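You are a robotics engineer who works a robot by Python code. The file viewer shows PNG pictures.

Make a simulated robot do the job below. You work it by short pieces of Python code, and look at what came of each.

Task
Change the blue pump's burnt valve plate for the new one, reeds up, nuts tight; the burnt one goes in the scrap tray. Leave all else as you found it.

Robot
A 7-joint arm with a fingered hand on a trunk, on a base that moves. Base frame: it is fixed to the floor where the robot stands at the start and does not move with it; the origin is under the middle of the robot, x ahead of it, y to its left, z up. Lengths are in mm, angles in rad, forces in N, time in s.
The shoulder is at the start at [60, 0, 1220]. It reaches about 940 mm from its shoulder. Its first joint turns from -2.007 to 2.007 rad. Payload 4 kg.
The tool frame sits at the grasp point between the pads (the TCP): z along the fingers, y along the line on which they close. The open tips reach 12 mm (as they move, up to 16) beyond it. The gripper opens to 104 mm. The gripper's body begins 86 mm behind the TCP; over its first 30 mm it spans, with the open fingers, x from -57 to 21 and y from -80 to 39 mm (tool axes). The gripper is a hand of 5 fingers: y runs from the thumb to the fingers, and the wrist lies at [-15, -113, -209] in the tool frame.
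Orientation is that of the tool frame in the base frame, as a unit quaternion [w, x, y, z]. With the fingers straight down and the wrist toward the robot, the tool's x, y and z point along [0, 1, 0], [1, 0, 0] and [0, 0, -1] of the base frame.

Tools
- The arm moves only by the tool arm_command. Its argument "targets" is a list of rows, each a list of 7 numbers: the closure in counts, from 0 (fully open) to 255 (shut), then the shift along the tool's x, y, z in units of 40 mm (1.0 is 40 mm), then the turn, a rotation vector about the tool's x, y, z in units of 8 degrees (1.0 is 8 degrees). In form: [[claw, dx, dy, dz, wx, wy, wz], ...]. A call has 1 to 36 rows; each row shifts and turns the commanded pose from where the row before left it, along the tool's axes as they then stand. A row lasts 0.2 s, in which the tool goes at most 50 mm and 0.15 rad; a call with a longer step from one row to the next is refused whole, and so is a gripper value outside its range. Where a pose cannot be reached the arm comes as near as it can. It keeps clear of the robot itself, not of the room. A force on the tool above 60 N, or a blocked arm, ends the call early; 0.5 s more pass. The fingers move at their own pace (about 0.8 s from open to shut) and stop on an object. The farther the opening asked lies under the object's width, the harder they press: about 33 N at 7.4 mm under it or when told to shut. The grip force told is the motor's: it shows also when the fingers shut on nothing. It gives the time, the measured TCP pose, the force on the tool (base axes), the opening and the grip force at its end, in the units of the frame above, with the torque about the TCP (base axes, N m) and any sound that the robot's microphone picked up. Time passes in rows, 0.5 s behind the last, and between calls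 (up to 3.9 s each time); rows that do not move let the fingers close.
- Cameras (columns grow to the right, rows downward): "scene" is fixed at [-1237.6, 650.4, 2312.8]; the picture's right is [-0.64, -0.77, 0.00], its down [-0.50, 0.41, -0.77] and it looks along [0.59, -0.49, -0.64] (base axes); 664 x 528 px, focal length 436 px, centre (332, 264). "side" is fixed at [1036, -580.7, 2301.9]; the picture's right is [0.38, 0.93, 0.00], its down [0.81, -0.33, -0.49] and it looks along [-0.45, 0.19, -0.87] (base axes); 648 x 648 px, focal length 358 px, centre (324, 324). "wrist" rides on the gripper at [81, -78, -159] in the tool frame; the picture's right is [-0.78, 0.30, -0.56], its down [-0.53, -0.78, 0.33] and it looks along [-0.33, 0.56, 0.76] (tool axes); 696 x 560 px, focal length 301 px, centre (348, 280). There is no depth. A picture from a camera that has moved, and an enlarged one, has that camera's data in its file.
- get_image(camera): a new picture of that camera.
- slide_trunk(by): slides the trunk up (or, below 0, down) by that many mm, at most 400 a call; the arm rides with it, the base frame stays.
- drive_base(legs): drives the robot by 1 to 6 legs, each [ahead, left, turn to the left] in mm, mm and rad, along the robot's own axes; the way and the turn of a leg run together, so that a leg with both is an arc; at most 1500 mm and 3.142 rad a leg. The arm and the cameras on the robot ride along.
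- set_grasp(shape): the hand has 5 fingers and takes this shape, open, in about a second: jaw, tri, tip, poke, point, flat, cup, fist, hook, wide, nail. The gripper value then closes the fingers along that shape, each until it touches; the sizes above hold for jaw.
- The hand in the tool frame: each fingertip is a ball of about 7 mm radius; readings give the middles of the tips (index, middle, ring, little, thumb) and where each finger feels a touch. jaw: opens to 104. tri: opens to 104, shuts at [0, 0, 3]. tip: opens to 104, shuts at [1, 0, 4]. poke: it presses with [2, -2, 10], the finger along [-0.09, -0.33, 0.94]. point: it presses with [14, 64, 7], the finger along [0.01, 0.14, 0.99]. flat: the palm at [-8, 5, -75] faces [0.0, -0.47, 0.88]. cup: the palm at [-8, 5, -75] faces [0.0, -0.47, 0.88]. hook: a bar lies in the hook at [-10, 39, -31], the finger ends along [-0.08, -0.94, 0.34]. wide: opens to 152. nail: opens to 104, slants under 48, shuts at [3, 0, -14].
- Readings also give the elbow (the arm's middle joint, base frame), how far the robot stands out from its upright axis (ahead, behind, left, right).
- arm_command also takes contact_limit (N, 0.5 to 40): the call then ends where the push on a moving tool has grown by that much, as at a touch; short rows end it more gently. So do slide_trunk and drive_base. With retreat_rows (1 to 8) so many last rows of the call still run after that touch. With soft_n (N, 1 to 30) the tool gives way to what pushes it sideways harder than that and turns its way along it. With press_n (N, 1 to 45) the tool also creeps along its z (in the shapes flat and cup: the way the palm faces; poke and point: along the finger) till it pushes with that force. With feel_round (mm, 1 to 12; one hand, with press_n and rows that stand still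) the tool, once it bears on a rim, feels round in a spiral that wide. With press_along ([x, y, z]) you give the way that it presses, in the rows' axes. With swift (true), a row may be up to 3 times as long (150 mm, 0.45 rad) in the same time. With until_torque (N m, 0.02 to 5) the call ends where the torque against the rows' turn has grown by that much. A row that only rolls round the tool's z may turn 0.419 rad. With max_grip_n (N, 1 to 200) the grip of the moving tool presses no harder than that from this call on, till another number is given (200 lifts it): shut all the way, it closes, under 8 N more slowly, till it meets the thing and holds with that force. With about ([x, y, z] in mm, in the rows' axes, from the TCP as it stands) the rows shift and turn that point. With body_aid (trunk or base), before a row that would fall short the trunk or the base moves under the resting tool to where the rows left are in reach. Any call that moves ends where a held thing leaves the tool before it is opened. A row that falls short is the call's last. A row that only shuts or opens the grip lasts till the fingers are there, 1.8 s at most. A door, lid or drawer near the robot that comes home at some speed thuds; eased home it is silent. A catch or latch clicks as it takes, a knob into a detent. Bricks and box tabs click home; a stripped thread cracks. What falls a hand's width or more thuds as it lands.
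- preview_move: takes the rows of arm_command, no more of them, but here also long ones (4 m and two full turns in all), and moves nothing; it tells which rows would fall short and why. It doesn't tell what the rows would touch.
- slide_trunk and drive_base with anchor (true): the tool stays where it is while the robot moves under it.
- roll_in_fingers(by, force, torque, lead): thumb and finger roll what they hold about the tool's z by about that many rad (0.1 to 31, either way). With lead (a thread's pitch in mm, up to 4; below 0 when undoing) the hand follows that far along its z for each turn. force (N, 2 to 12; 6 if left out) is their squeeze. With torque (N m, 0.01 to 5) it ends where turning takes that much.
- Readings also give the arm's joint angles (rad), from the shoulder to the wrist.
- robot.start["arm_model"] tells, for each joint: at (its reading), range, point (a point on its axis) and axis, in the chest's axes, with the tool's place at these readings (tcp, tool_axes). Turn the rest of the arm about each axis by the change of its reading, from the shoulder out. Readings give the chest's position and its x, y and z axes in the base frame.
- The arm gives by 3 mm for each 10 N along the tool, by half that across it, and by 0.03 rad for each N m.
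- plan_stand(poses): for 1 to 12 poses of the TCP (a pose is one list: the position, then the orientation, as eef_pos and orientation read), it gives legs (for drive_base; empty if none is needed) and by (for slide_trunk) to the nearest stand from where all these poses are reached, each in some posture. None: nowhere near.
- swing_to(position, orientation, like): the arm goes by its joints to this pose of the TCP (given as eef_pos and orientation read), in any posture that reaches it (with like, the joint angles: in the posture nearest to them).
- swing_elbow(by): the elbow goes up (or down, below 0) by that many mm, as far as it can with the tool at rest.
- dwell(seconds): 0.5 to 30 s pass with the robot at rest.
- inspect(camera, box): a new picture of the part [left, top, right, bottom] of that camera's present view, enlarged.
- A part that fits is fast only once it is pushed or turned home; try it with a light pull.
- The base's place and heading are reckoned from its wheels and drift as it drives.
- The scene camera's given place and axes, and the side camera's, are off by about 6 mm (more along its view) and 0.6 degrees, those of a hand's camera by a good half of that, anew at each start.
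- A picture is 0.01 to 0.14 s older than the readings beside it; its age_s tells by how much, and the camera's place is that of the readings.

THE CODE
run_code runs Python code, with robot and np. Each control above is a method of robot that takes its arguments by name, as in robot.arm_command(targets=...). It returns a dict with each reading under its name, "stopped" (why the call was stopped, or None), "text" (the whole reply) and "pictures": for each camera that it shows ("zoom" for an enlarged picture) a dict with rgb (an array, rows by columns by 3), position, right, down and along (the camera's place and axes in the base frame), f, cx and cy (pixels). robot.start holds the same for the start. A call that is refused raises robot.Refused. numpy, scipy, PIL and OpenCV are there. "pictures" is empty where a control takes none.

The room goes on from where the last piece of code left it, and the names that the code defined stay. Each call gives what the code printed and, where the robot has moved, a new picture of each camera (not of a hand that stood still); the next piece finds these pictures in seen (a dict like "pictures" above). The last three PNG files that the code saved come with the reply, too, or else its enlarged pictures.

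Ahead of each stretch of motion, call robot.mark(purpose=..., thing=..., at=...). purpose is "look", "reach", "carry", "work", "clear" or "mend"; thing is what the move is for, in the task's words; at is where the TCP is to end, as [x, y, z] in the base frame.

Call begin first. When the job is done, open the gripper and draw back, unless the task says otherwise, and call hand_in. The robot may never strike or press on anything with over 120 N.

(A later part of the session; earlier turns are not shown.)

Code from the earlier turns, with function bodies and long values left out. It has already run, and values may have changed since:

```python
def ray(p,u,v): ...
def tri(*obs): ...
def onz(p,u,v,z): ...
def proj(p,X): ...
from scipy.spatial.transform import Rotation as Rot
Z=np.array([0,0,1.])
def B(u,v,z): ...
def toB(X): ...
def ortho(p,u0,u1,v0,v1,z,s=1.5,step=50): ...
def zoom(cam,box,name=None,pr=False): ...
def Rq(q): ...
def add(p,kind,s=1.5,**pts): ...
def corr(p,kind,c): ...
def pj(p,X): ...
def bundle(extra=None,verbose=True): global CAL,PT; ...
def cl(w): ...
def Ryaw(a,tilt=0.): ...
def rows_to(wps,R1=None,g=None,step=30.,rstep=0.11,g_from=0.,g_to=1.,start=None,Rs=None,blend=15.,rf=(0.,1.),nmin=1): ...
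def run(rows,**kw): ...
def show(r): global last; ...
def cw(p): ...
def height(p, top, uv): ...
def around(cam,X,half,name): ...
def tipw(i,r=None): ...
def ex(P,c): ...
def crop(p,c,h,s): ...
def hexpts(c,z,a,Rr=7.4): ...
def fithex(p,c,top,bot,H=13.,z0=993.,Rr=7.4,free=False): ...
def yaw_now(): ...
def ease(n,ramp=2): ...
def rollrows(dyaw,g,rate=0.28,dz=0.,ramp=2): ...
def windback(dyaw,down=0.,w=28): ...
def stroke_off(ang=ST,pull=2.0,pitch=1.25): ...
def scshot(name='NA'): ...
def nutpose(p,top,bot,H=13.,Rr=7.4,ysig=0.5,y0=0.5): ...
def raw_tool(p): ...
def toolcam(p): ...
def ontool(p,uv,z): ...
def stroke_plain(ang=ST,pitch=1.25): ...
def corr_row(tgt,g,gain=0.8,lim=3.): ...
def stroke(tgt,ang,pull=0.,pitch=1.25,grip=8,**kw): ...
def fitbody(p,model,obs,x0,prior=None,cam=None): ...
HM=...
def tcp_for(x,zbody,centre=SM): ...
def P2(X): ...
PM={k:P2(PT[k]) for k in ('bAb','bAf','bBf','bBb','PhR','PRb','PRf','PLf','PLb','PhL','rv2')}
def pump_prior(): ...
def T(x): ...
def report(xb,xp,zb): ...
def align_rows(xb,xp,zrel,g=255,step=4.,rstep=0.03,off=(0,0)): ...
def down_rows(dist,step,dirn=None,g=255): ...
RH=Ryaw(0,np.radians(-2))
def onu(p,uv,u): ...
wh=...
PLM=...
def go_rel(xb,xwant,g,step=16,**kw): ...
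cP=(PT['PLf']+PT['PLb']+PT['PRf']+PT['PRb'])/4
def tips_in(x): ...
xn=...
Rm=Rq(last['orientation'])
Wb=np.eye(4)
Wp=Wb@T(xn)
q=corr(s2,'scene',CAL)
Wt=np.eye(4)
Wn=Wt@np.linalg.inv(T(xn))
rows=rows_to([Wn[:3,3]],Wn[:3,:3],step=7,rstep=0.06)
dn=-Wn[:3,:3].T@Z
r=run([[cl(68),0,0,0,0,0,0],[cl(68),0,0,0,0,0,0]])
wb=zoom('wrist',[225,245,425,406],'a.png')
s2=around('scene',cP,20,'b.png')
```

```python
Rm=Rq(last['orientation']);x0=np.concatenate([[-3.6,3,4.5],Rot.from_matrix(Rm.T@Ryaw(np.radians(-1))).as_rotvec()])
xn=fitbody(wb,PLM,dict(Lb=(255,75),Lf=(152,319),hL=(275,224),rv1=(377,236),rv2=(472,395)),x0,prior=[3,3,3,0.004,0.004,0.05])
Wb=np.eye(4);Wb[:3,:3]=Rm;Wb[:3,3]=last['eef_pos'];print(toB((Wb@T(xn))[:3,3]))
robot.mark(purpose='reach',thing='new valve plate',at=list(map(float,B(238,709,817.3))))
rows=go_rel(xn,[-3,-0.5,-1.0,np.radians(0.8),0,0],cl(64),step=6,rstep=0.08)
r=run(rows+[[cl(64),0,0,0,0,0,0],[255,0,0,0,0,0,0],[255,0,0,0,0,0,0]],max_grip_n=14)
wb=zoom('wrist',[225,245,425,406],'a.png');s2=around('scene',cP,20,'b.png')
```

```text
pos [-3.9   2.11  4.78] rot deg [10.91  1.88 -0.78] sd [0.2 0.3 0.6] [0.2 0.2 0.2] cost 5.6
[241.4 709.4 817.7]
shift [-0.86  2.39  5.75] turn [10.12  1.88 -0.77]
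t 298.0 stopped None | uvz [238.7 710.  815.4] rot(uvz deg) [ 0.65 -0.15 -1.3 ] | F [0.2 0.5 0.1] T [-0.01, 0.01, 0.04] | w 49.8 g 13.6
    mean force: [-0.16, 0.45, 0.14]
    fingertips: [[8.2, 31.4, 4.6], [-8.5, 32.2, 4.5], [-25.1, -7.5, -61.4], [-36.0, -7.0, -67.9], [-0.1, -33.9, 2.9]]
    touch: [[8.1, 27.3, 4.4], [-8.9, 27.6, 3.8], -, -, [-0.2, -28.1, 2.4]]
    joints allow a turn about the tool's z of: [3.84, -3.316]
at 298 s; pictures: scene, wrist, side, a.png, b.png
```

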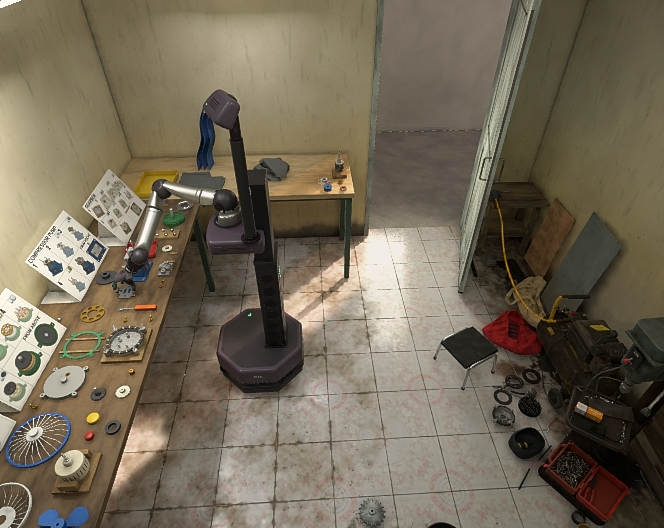

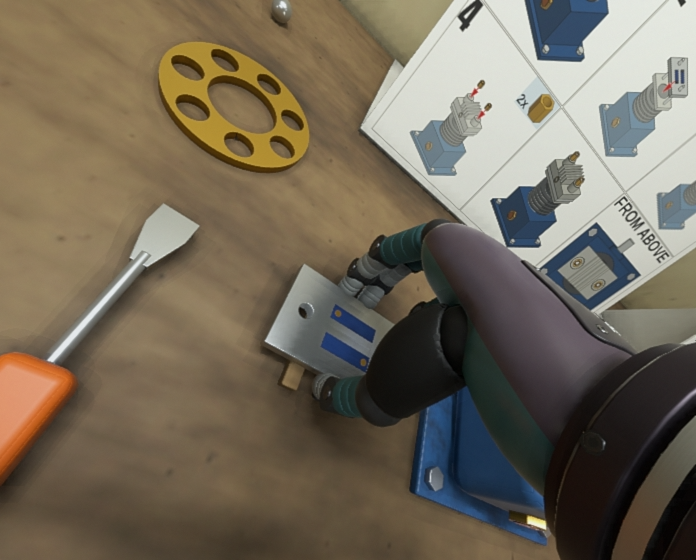

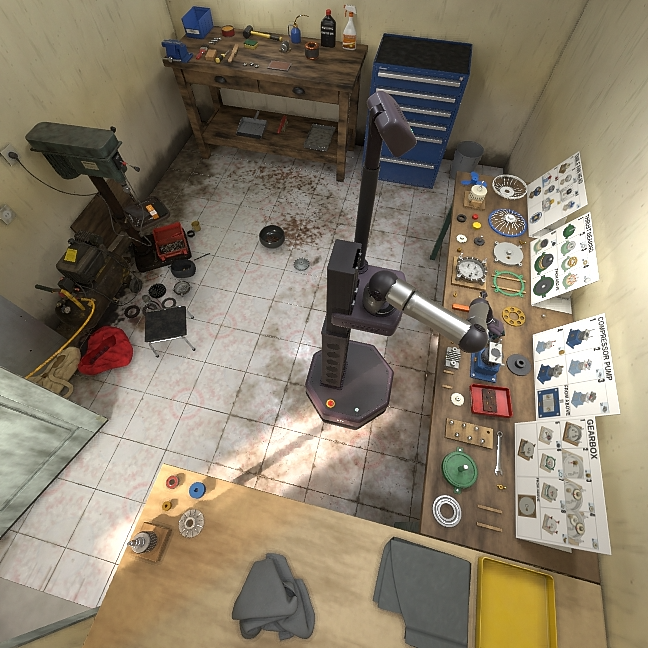

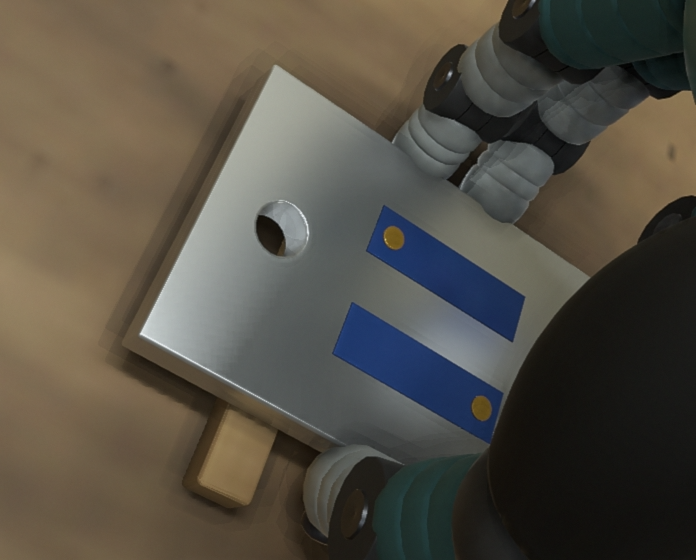

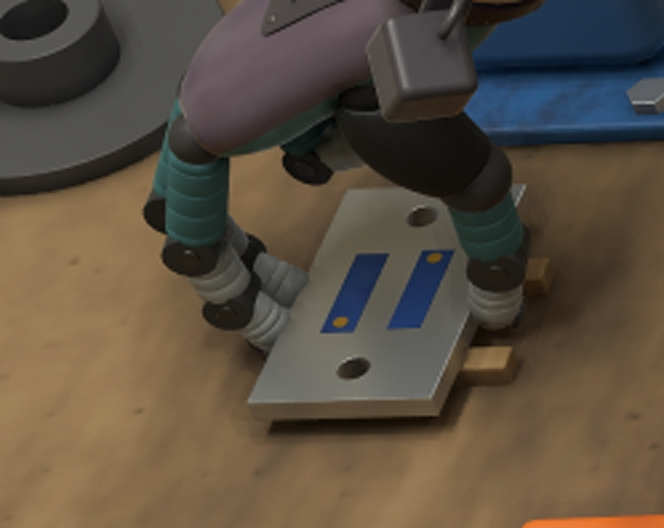

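```python
xn=fitbody(wb,PLM,dict(Lb=(275,64),Lf=(140,335),hL=(283,229),rv1=(394,238),rv2=(482,408)),[-3,-0.5,-1,np.radians(0.8),0,0],prior=[3,3,3,0.01,0.01,0.05])
print(tips_in(xn))
robot.mark(purpose='carry',thing='new valve plate, onto the studs',at=list(map(float,B(396,697,944))))
p=np.array(last['eef_pos'])
r=run(rows_to([p+Z*25],None,step=11))
def touches(r):
    l=[x for x in r['text'].split('\n') if x.startswith('touch')]
    return eval(l[0].split(':')[1].replace('-,','None,').replace('-]','None]')) if l else None
tc=touches(r)
ok=r['width']>47.5 and r['contact_force'][2]<-1.3 and tc and all(tc[i] and abs(tc[i][2]-r['fingertips'][i][2])<2.5 for i in(0,1,4))
print(ok)
if ok:
    t,Rt=tcp_for(xn,1005.)
    r=run(rows_to([B(240,709,1022),t+Z*14,t],Rt,step=28,blend=70))
wb=zoom('wrist',[225,245,425,406],'a.png');wc=zoom('wrist',[135,285,325,438],'b.png');s2=around('scene',last['eef_pos'],20,'c.png')
```

```text
pos [-3.77 -0.87 -1.67] rot deg [ 1.    0.02 -0.08] sd [0.2 0.3 0.5] [0.4 0.4 0.2] cost 7.2
[array([11.9, 32.4,  5.7]), array([-4.8, 33.2,  5.6]), array([  3.7, -32.9,   5.1])]
t 299.2 stopped None | uvz [239.  709.1 839.7] rot(uvz deg) [ 0.65 -0.15 -1.4 ] | F [ 1.6  0.  -2.8] T [0.01, 0.02, -0.01] | w 49.4 g 14.4
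    fingertips: [[8.2, 31.4, 4.6], [-8.5, 32.2, 4.5], [-24.7, -3.9, -64.7], [-36.8, -5.6, -70.0], [-0.1, -33.9, 2.9]]
    touch: [[7.7, 26.9, 3.7], [-8.9, 27.8, 3.7], -, -, [0.5, -28.4, 2.2]]
    joints allow a turn about the tool's z of: [3.84, -3.316]
True
t 302.9 stopped None | uvz [ 397.3  698.  1003.9] rot(uvz deg) [1.31 0.06 0.26] | F [ 0.2  0.5 -2.9] T [0.0, 0.01, -0.01] | w 49.1 g 14.5
    fingertips: [[8.2, 31.4, 4.6], [-8.5, 32.2, 4.5], [-24.7, -3.9, -64.7], [-36.8, -5.6, -70.0], [-0.1, -33.9, 2.9]]
    touch: [[7.7, 26.8, 4.0], [-8.4, 26.9, 4.0], -, -, [0.6, -28.9, 2.7]]
    joints allow a turn about the tool's z of: [5.934, -0.524]
at 303 s; pictures: scene, wrist, side, a.png, b.png, c.png
```

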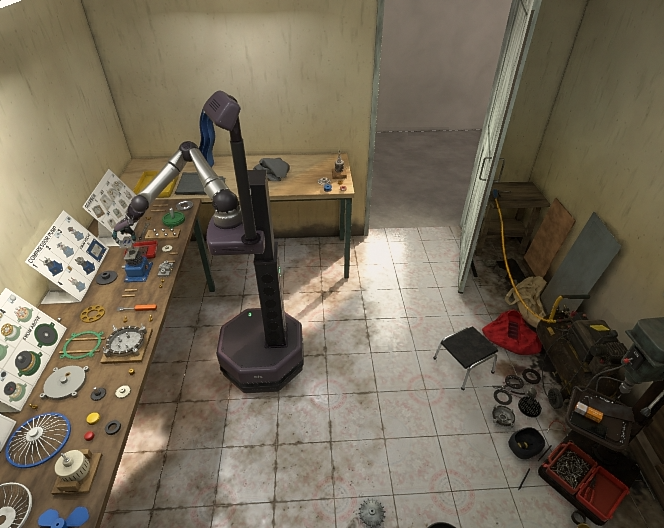

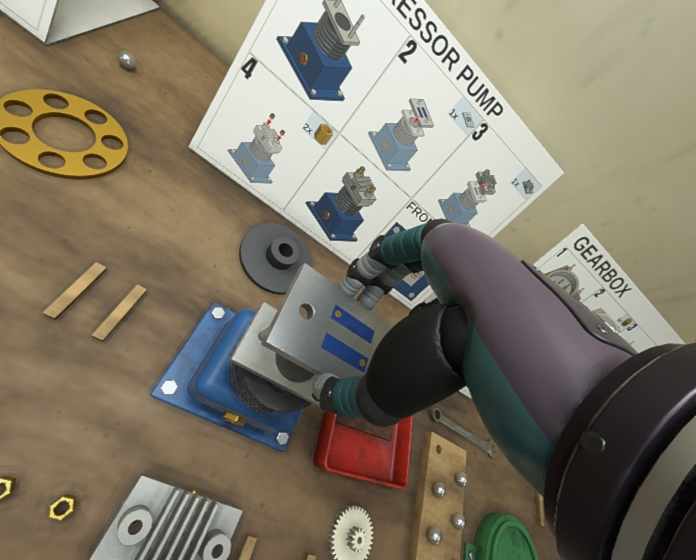

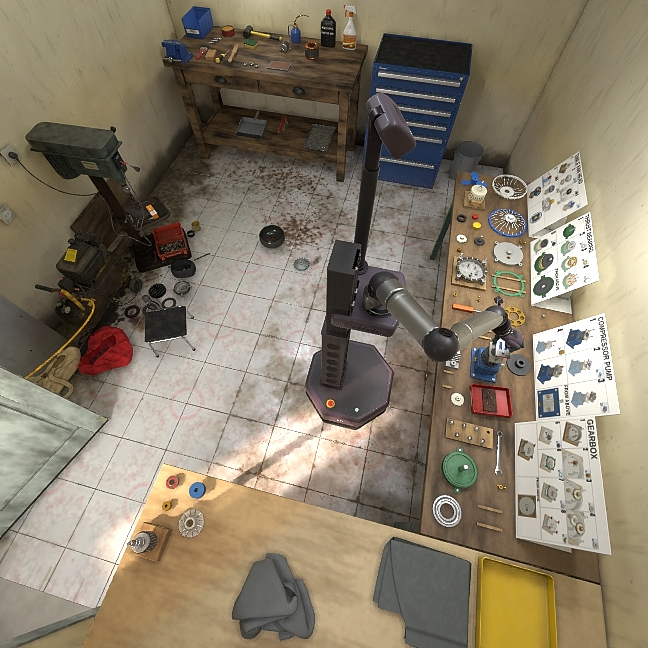

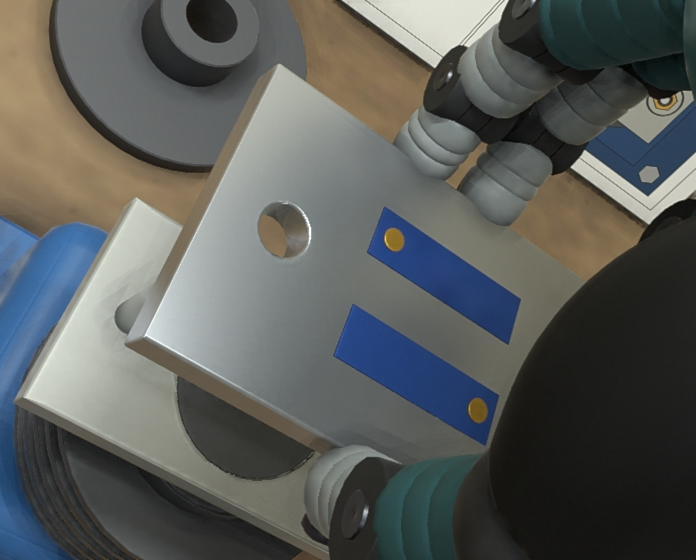

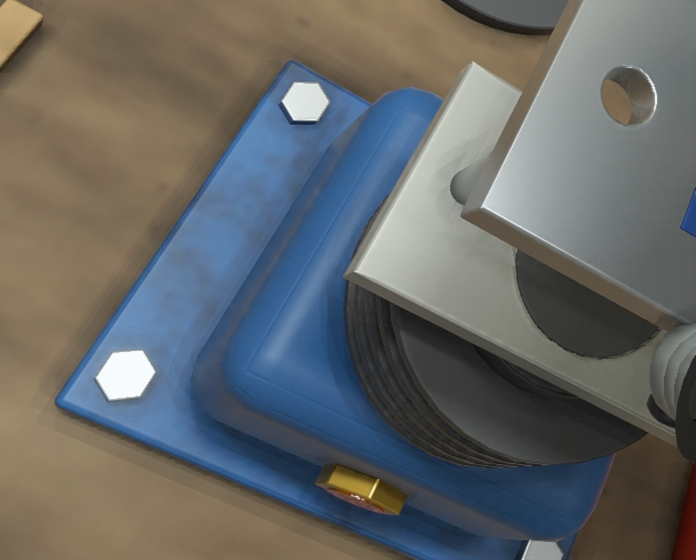

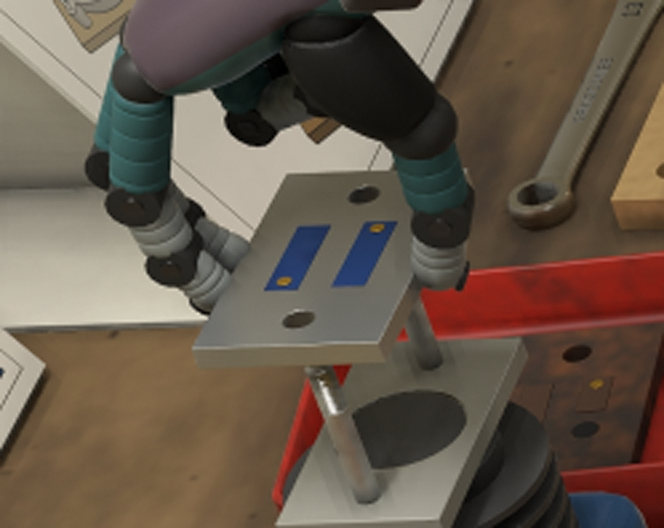

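```python
xn=fitbody(wb,PLM,dict(Lb=(280,64),Lf=(144,336),hL=(285,230),rv1=(394,240),rv2=(478,410)),[-3.7,-0.9,-1,np.radians(1),np.radians(2),0],prior=[3,3,3,0.03,0.05,0.05])
xp0=pump_prior();print(xp0[:3].round(1),np.degrees(xp0[3:]).round(2))
xp=fitbody(wc,PM,dict(bAb=(305,102),bAf=(125,374)),xp0,prior=[0.8,0.8,0.8,0.003,0.003,0.003])
report(xn,xp,7.7);report(xn,xp0,7.7)
print(tips_in(xn))
q=corr(s2,'scene',CAL);s1=around('side',B(415,697,995),20,'a.png')
Wb=np.eye(4);Wb[:3,:3]=Rq(last['orientation']);Wb[:3,3]=last['eef_pos'];Wp=Wb@T(xn)
print('scene: predicted',{k:pj(q,(Wp@[*PLM[k],1])[:3]).round() for k in('hL','hR','Lb','Lf','Rb')},' seen hL(298,319) hR(363,194) Lb(194,347) Lf(378,345) Rb(288,175)', 'stud A tip',pj(q,B(365.4,697,990.4)).round())
q=corr(s1,'side',CAL);print('side: predicted',{k:pj(q,(Wp@[*PLM[k],1])[:3]).round() for k in('hR','Rb','Rf')},'stud B foot',pj(q,B(433.3,696.4,937.3)).round())
```

```text
pos [-4.25 -0.8  -0.35] rot deg [ 0.69  2.21 -0.06] sd [0.3 0.4 0.6] [0.7 0.6 0.2] cost 7.1
[-2.1 -2.3 43.6] [ 1.31 -0.06  0.26]
pos [-2.53 -2.75 43.74] rot deg [ 1.37 -0.12  0.25] sd [0.4 0.4 0.7] [0.2 0.2 0.1] cost 0.6
body in pump frame: rot [-0.67  2.33 -0.34] holes [array([ 32.5,   0.8, -37.8]), array([-35.5,   1.2, -35. ])]
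body in pump frame: rot [-0.61  2.27 -0.35] holes [array([ 32.1,   0.3, -37.6]), array([-35.9,   0.8, -34.9])]
[array([12.2, 32.3,  5. ]), array([-4.5, 33.1,  4.3]), array([  4.1, -33.1,   3.8])]
scene: predicted {'hL': array([305., 318.]), 'hR': array([370., 193.]), 'Lb': array([199., 347.]), 'Lf': array([384., 341.]), 'Rb': array([293., 172.])}  seen hL(298,319) hR(363,194) Lb(194,347) Lf(378,345) Rb(288,175) stud A tip [318. 362.]
side: predicted {'hR': array([339., 384.]), 'Rb': array([454., 456.]), 'Rf': array([224., 410.])} stud B foot [223. 480.]
at 303 s; pictures: a.png
```

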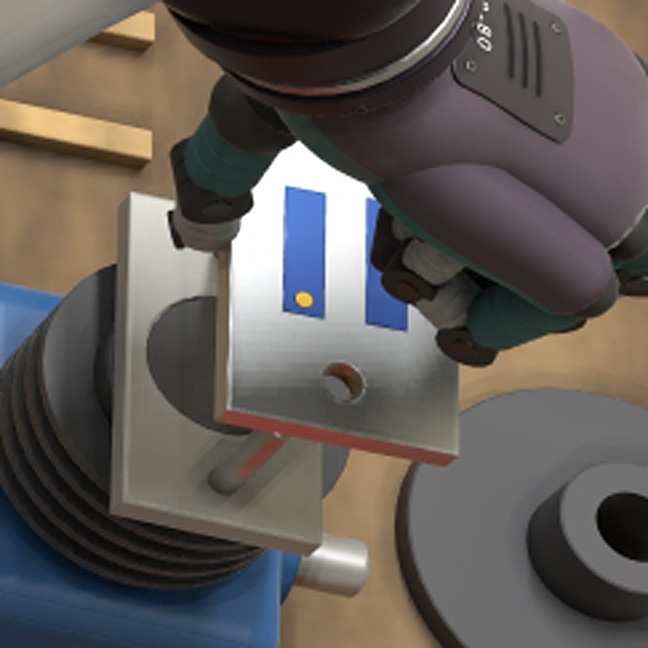

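```python
dz=Rot.from_rotvec(xn[3:]).as_matrix()[:,2]
rows=align_rows(xn,xp,-41.5,off=(0,-0.7))+down_rows(10,2,dz)+down_rows(38,4.75,dz)+down_rows(12,3,dz)
r=run(rows,contact_limit=3)
wb=zoom('wrist',[225,245,425,406],'a.png');s2=around('scene',B(399,697,965),20,'b.png');s1=around('side',B(415,697,965),20,'c.png')
```

```text
shift [ 1.79 -1.64  2.77] turn [ 0.68 -2.34  0.29]
t 307.5 stopped stopped in row 19: the force on the tool changed by as much as was asked; the commanded pose now lies on the row's line, as far along as the tool got | uvz [393.6 697.3 945.1] rot(uvz deg) [ 0.2  -2.46 -0.21] | F [ 0.2  1.  -2.5] T [0.02, -0.01, 0.02] | w 49.0 g 13.9
    fingertips: [[8.2, 31.4, 4.6], [-8.5, 32.2, 4.5], [-24.7, -3.9, -64.7], [-36.8, -5.6, -70.0], [-0.1, -33.9, 2.9]]
    touch: [[8.4, 27.6, 4.6], [-8.8, 27.3, 3.5], -, -, [-0.1, -28.8, 2.4]]
    joints allow a turn about the tool's z of: [5.585, -0.349]
    stopped in row 19: the force on the tool changed by as much as was asked; the commanded pose now lies on the row's line, as far along as the tool got
at 308 s; pictures: scene, wrist, side, a.png, b.png, c.png
```

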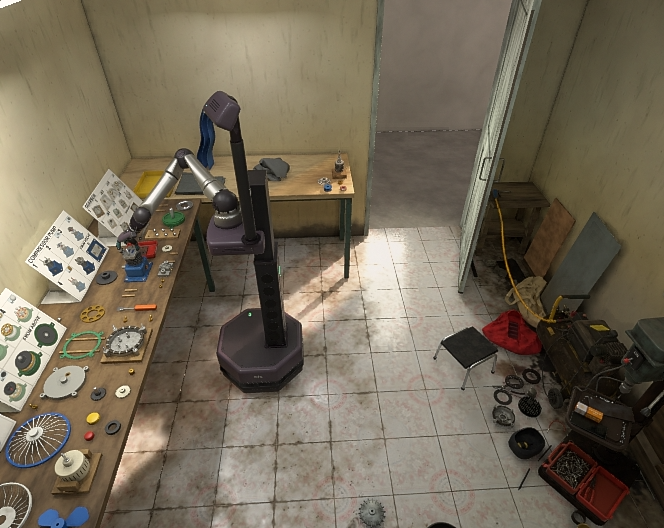

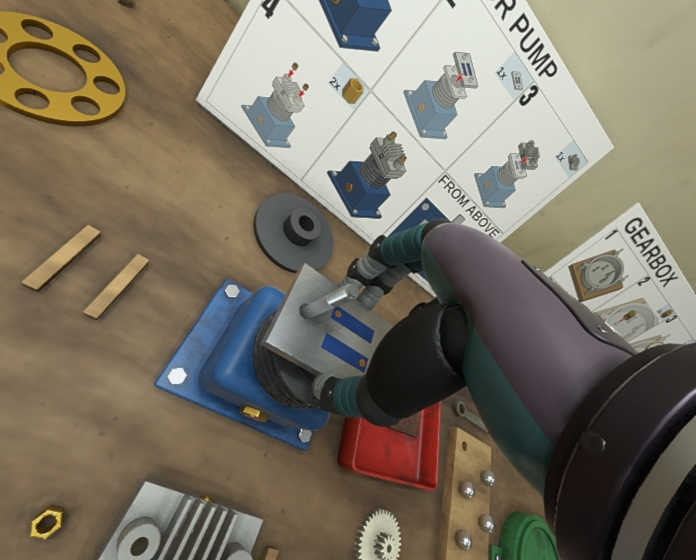

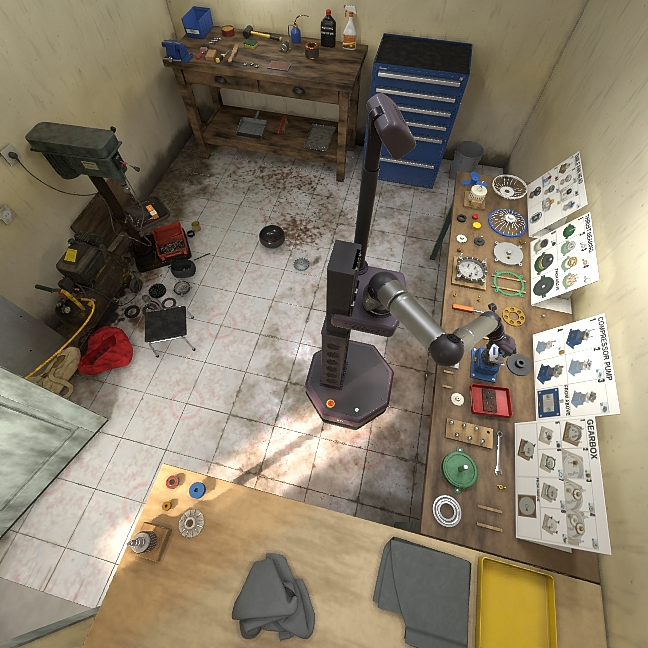

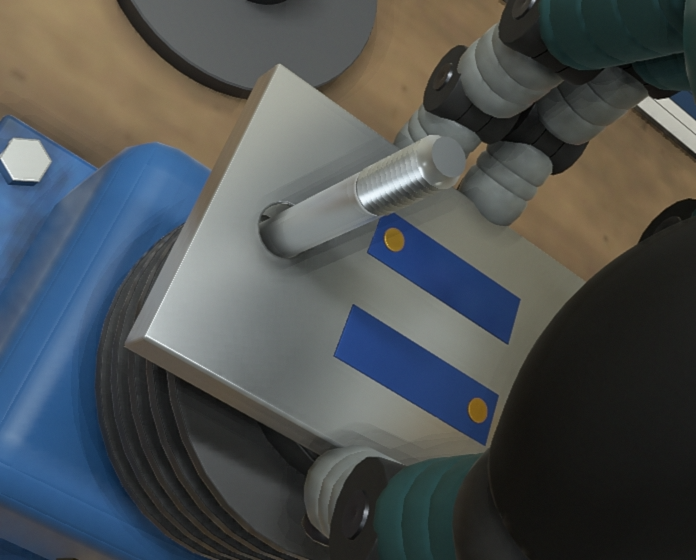

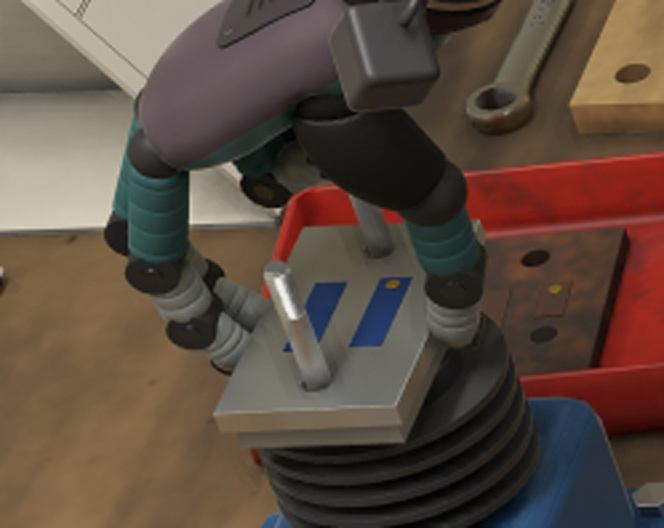

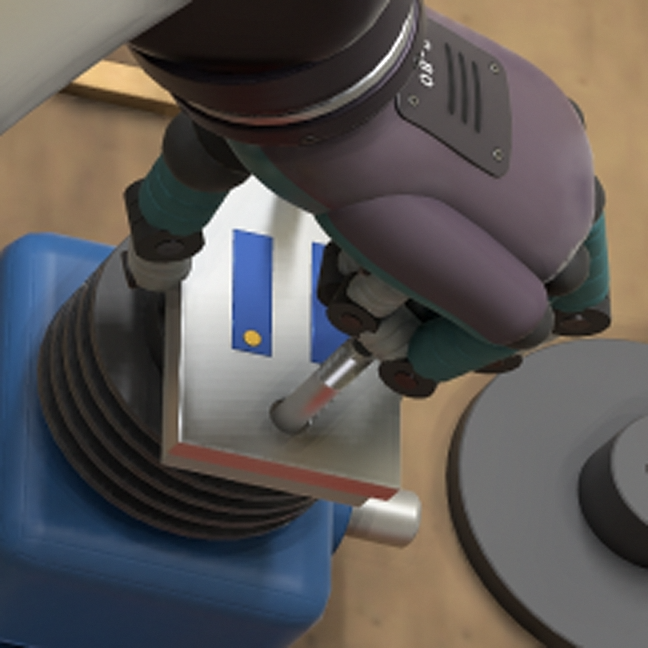

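```python
robot.mark(purpose='clear',thing='new valve plate',at=list(map(float,B(394,697,1010))))
up=Rq(last['orientation']).T@Z
r=run([[cl(68),0,0,0,0,0,0]]+down_rows(3,1.5,up,g=cl(68)))
xh=fitbody(wh,HM,dict(Ab=(264,62),Af=(122,328),hA=(319,192),f1b=(438,120),f1f=(331,405),f5b=(581,226),f2f=(382,433)),[1,-2,-1.5,np.radians(2),0,0],prior=[3,3,3,0.01,0.01,0.05])
Wb=np.eye(4);Wb[:3,:3]=Rq(wh['q']);Wb[:3,3]=wh['tcp'];WH=Wb@T(xh);print(toB(WH[:3,3]))
if 'touch' not in r['text']:
    robot.mark(purpose='reach',thing='head of the blue pump',at=list(map(float,B(399,558.5,815.6))))
    c=toB(WH[:3,3])
    r=run(rows_to([B(394,697,1022),B(c[0],c[1]+5,1022),B(c[0],c[1]+1,850)],RH,g=cl(72),step=40,blend=32,rf=(0.2,0.9)))
    wb=zoom('wrist',[225,265,425,426],'a.png');s2=around('scene',B(399,697,965),20,'b.png');s1=around('side',B(399,697,965),20,'c.png')
```

```text
t 309.4 stopped None | uvz [395.9 696.7 948.5] rot(uvz deg) [ 0.27 -2.68 -0.1 ] | F [-0.6 -0.7  4.2] T [-0.08, -0.17, -0.07] | w 70.2 g 0.0
    fingertips: [[7.8, 41.2, 4.4], [-9.1, 41.2, 3.6], [-25.6, -7.4, -54.8], [-34.4, -8.5, -59.3], [0.2, -42.9, 2.9]]
    touch: [-, -, -, [-37.5, 0.0, -39.5], -]
    joints allow a turn about the tool's z of: [5.585, -0.349]
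pos [-0.99 -2.54 -2.07] rot deg [1.99 0.39 0.87] sd [0.2 0.3 0.4] [0.3 0.3 0.2] cost 6.2
[401.3 556.9 818.5]
at 309 s; pictures: scene, wrist, side
```

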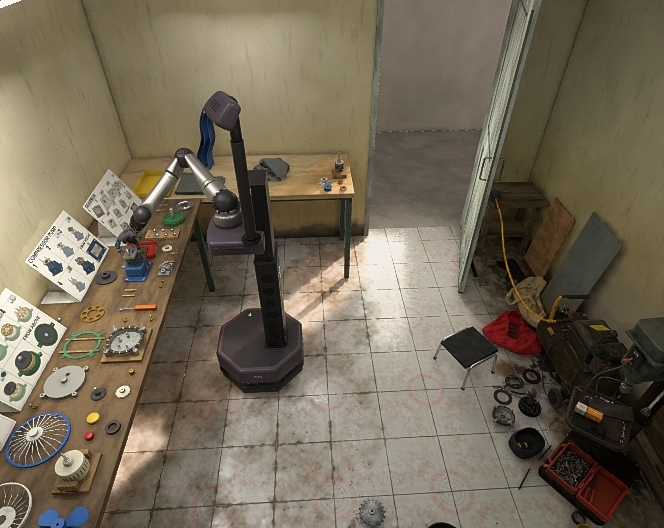

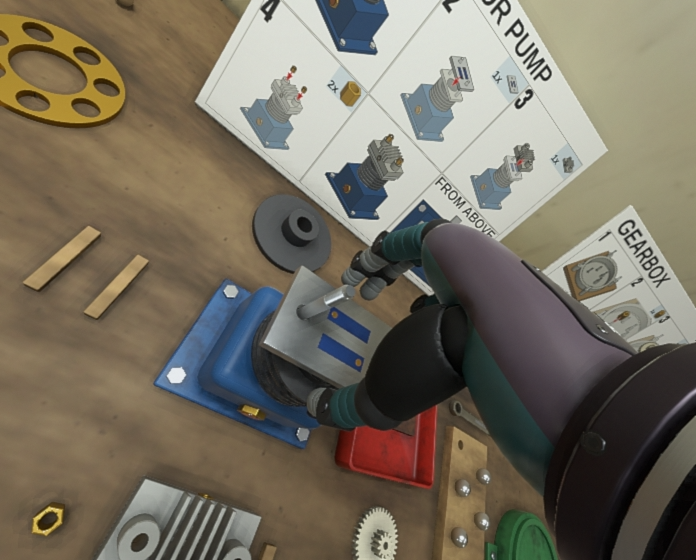

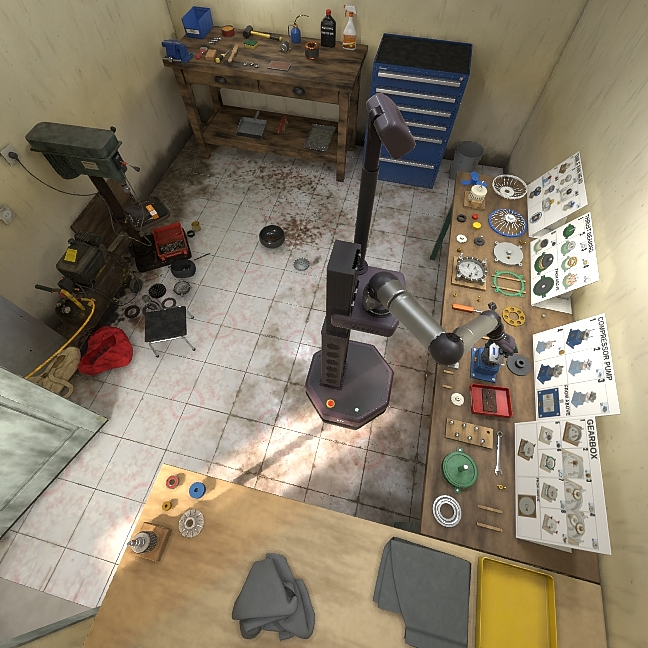

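```python
c=toB(WH[:3,3])
robot.mark(purpose='reach',thing='head of the blue pump',at=list(map(float,B(c[0],c[1]+1.5,816))))
r=run(rows_to([B(395.5,697,1022),B(c[0],c[1]+5,1022),B(c[0],c[1]+1.5,850)],RH,g=cl(72),step=38,blend=32,rf=(0.2,0.9)))
wb=zoom('wrist',[225,265,425,426],'a.png');s2=around('scene',B(399,697,965),20,'b.png');s1=around('side',B(399,697,965),20,'c.png')
```

```text
t 312.7 stopped None | uvz [400.4 557.5 849.2] rot(uvz deg) [ 2.03  0.42 -0.1 ] | F [0.9 0.1 0.2] T [0.03, 0.0, -0.01] | w 72.9 g 0.0
    fingertips: [[7.2, 41.3, 4.4], [-9.0, 42.6, 3.8], [-24.4, -6.2, -55.8], [-36.2, -8.9, -62.2], [0.2, -42.9, 2.9]]
    joints allow a turn about the tool's z of: [0.873, -4.014]
at 313 s; pictures: scene, wrist, side, a.png, b.png, c.png
```

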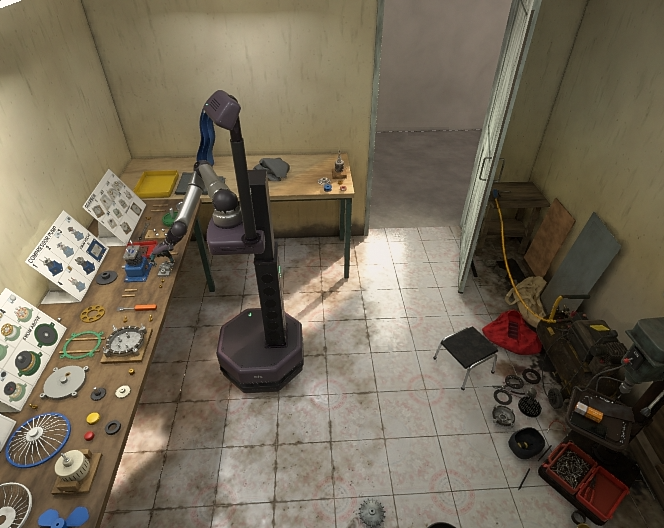

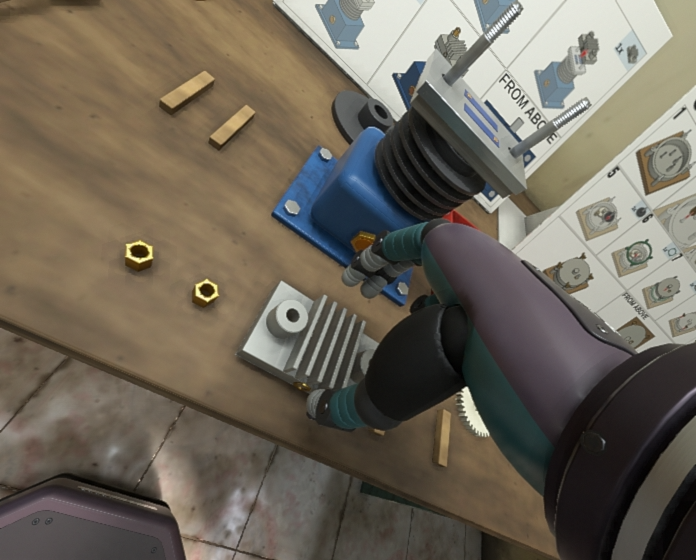

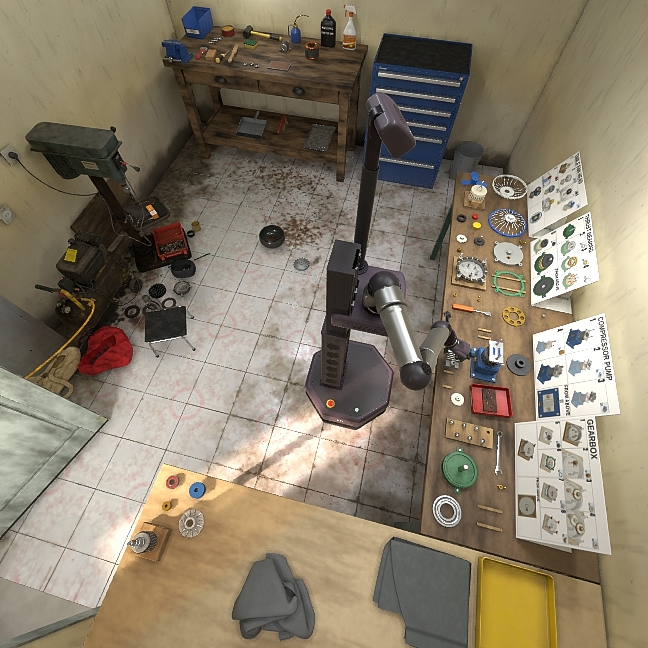

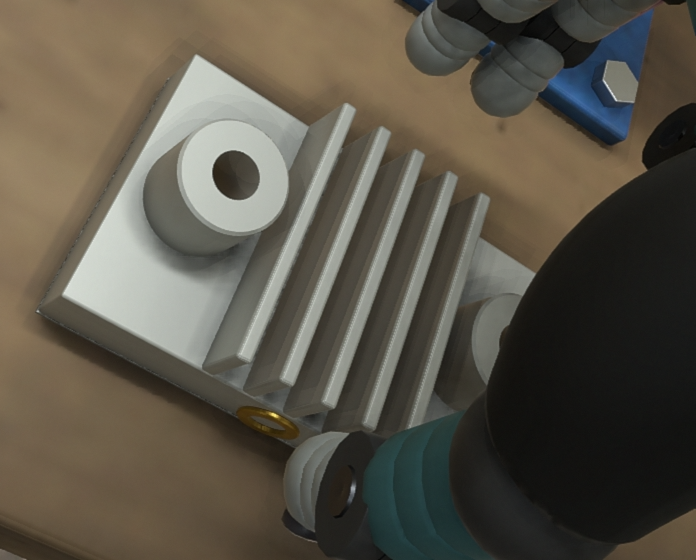

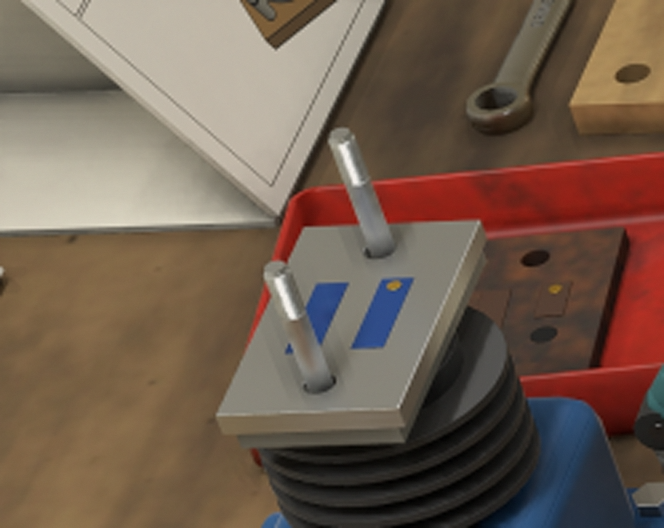

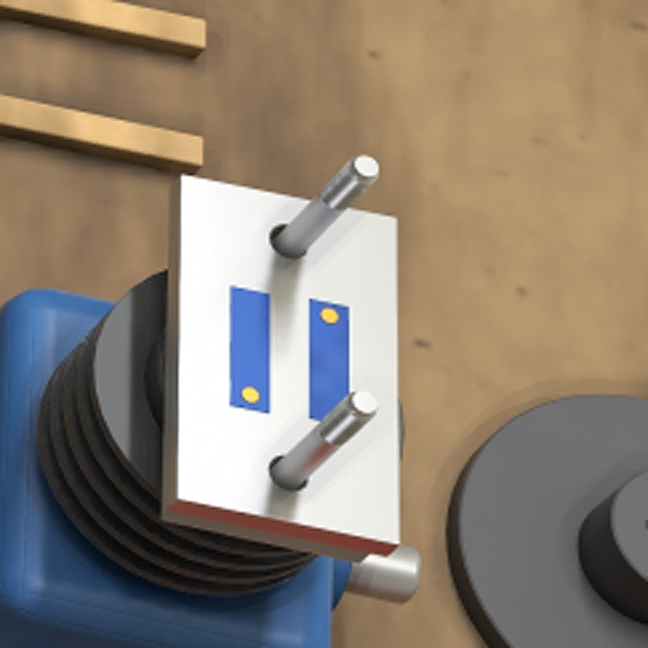

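```python
xh=fitbody(wb,HM,dict(Ab=(196,55),Af=(62,294),hA=(236,175),f1b=(349,105),f1f=(243,358),f5b=(485,196),f2f=(286,383)),[-1,-2,31,np.radians(2),0,0],prior=[3,3,3,0.01,0.01,0.05])
rows=go_rel(xh,[0,-1.5,-2.0,np.radians(2),0,0],cl(66),step=12)
r=run(rows+[[cl(66),0,0,0,0,0,0],[255,0,0,0,0,0,0],[255,0,0,0,0,0,0]],max_grip_n=14)
tc=touches(r)
ok=r['width']>47.5 and tc and all(tc[i] and abs(tc[i][2]-r['fingertips'][i][2])<2.5 for i in(0,1,4));print(ok)
wa=zoom('wrist',[225,245,425,406],'a.png')
if ok:
    xh=np.array([0,-1.8,-1.8,np.radians(2),0,0])
    t,Rt=tcp_for(xh,1012.)
    robot.mark(purpose='carry',thing='head of the blue pump, onto the studs',at=list(map(float,B(399.4,698.5,958.5))))
    p=np.array(last['eef_pos'])
    r=run(rows_to([B(400,562,1030),t+Z*14,t],Rt,step=28,blend=65))
    wb=zoom('wrist',[225,245,425,406],'a.png');wc=zoom('wrist',[135,285,325,438],'b.png');s2=around('scene',B(385,697,995),20,'c.png')
```

```text
pos [-1.75 -2.32 30.01] rot deg [ 2.17 -0.39  0.98] sd [0.2 0.3 0.6] [0.4 0.4 0.2] cost 2.9
shift [-1.79 -0.82 32.02] turn [ 0.17 -0.4   0.97]
t 315.8 stopped None | uvz [401.4 558.3 816.6] rot(uvz deg) [ 1.99 -0.2  -0.82] | F [-0.3  0.8  0.7] T [-0.03, 0.04, -0.04] | w 48.9 g 14.1
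    mean force: [0.06, 0.09, -0.02]
    fingertips: [[8.2, 31.2, 3.9], [-7.8, 30.8, 3.8], [-25.2, -7.7, -61.5], [-36.0, -7.7, -66.6], [-0.4, -34.8, 3.2]]
    touch: [[7.2, 24.9, 4.0], [-8.2, 27.0, 3.8], -, -, [0.1, -30.1, 2.7]]
    joints allow a turn about the tool's z of: [0.698, -4.014]
True
t 319.5 stopped None | uvz [ 400.   698.7 1010. ] rot(uvz deg) [ 1.89  0.49 -0.35] | F [-0.4 -0.2 -2.4] T [-0.03, 0.03, -0.03] | w 48.8 g 14.3
    fingertips: [[8.2, 31.2, 3.9], [-9.2, 31.0, 4.1], [-24.2, -4.2, -66.1], [-36.6, -6.0, -69.5], [-0.4, -34.8, 3.2]]
    touch: [[7.6, 26.2, 3.6], [-8.8, 25.9, 4.1], -, -, [0.2, -29.8, 3.4]]
    joints allow a turn about the tool's z of: [5.934, -0.349]
at 320 s; pictures: scene, wrist, side, a.png, b.png, c.png
```

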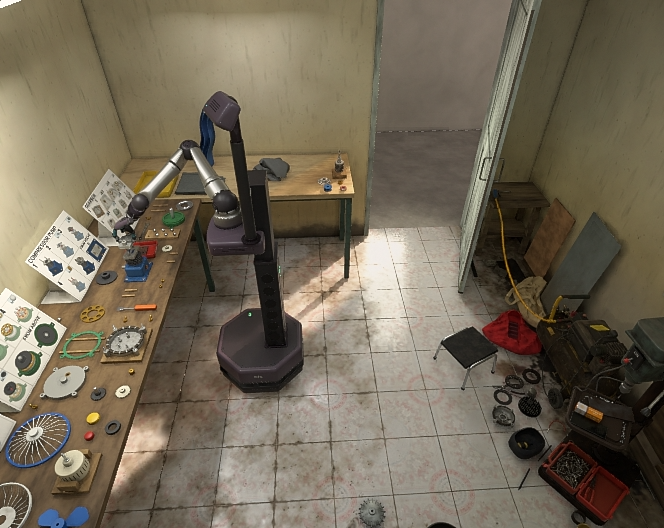

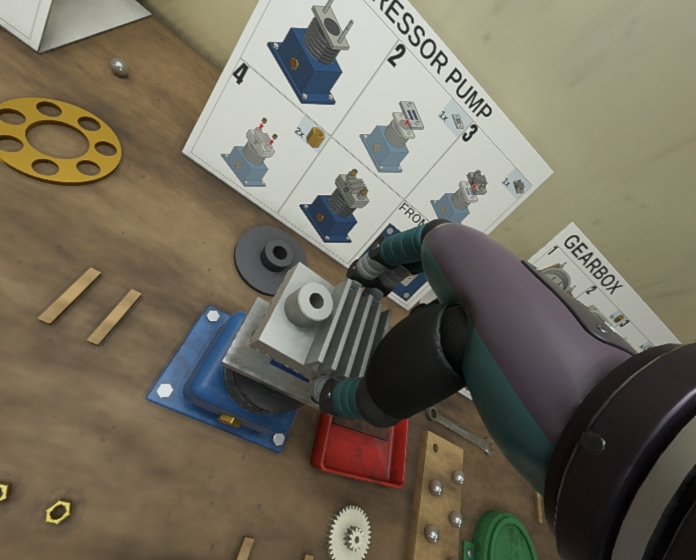

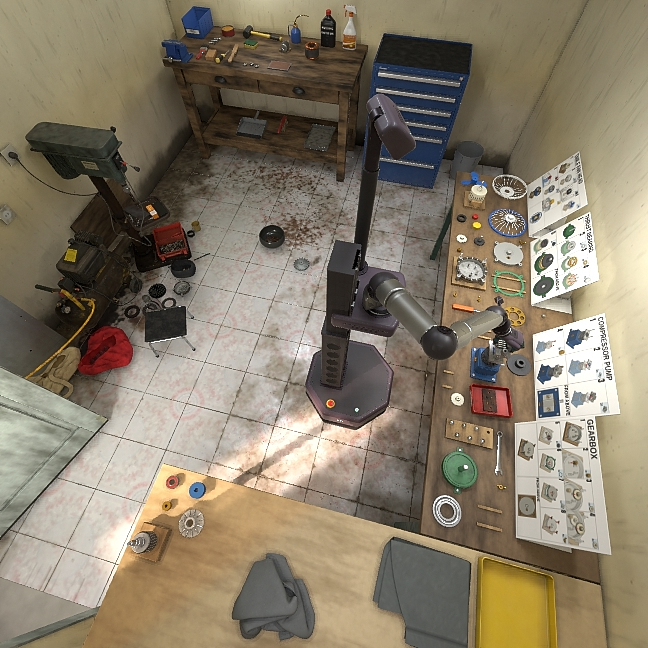

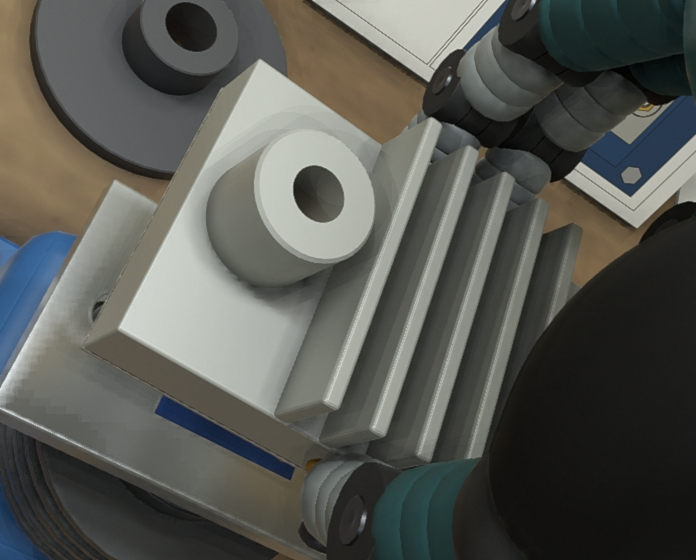

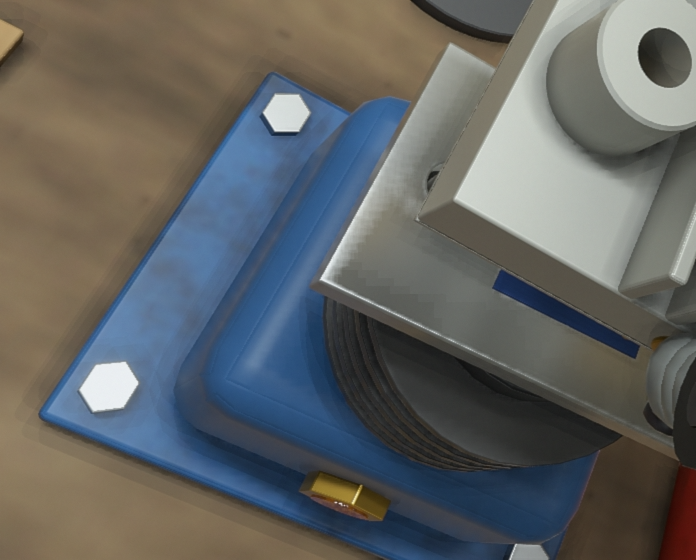

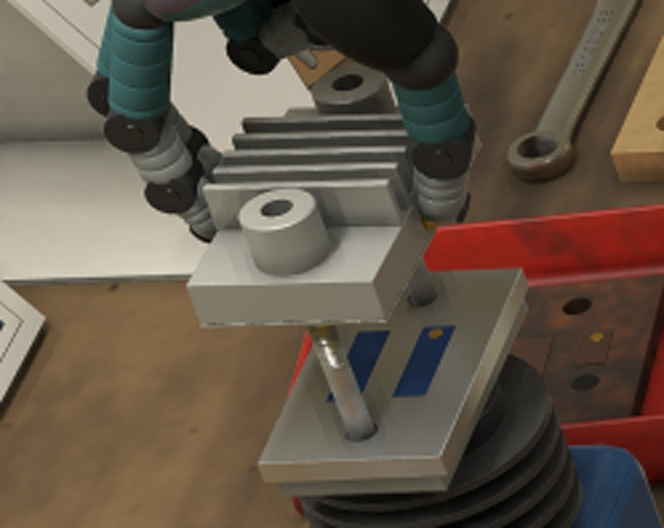

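```python
xh=fitbody(wb,HM,dict(Ab=(260,59),Af=(117,329),hA=(318.5,194),f1b=(433,121),f1f=(330,406),f5b=(575,227),f2f=(379,432)),[0,-1.8,-1.5,np.radians(2),0,0],prior=[3,3,3,0.05,0.05,0.05])
xp0=pump_prior();print(xp0[:3].round(1),np.degrees(xp0[3:]).round(2))
xp=fitbody(wc,PM,dict(bAb=(286,113),bAf=(108,386)),xp0,prior=[0.8,0.8,0.8,0.003,0.003,0.003])
report(xh,xp,15);report(xh,xp0,15)
rel=np.linalg.inv(T(xp))@T(xh)
if np.abs(rel[:2,3]).max()<3:
    dz=Rot.from_rotvec(xh[3:]).as_matrix()[:,2]
    rows=align_rows(xh,xp,-48.5,off=(0,-0.3))+down_rows(8,2,dz)+down_rows(35,5,dz)+down_rows(10,2.5,dz)
    r=run(rows,contact_limit=4)
    wb=zoom('wrist',[225,245,425,406],'a.png');s2=around('scene',B(399,697,970),20,'b.png');s1=around('side',B(415,697,965),20,'c.png')
```

```text
pos [-0.16 -2.79 -1.37] rot deg [2.23 2.1  0.5 ] sd [0.2 0.3 0.5] [0.4 0.4 0.2] cost 4.7
[ 0.2 -3.6 49.6] [ 1.89 -0.49 -0.35]
pos [ 0.43 -4.1  49.8 ] rot deg [ 1.95 -0.48 -0.36] sd [0.4 0.4 0.7] [0.2 0.2 0.1] cost 0.4
body in pump frame: rot [0.28 2.59 0.82] holes [array([ 33.6,  -0. , -37.7]), array([-34.3,  -1. , -34.7])]
body in pump frame: rot [0.34 2.61 0.81] holes [array([ 33.8,  -0.5, -37.5]), array([-34.1,  -1.4, -34.4])]
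shift [0.97 0.05 2.69] turn [-0.29 -2.56 -0.91]
t 323.8 stopped stopped in row 18: the force on the tool changed by as much as was asked; the commanded pose now lies on the row's line, as far along as the tool got | uvz [399.8 698.8 960.4] rot(uvz deg) [ 1.87 -2.05  0.48] | F [0.4 0.  1.3] T [-0.01, 0.04, -0.03] | w 48.4 g 13.7
    fingertips: [[9.4, 31.1, 4.3], [-9.3, 29.9, 3.5], [-24.2, -4.2, -66.1], [-36.6, -6.0, -69.5], [-0.4, -34.8, 3.2]]
    touch: [[9.3, 25.4, 3.7], [-8.4, 25.3, 4.7], -, -, [0.0, -30.1, 3.2]]
    joints allow a turn about the tool's z of: [5.585, -0.349]
    stopped in row 18: the force on the tool changed by as much as was asked; the commanded pose now lies on the row's line, as far along as the tool got
at 324 s; pictures: scene, wrist, side, a.png, b.png, c.png
```

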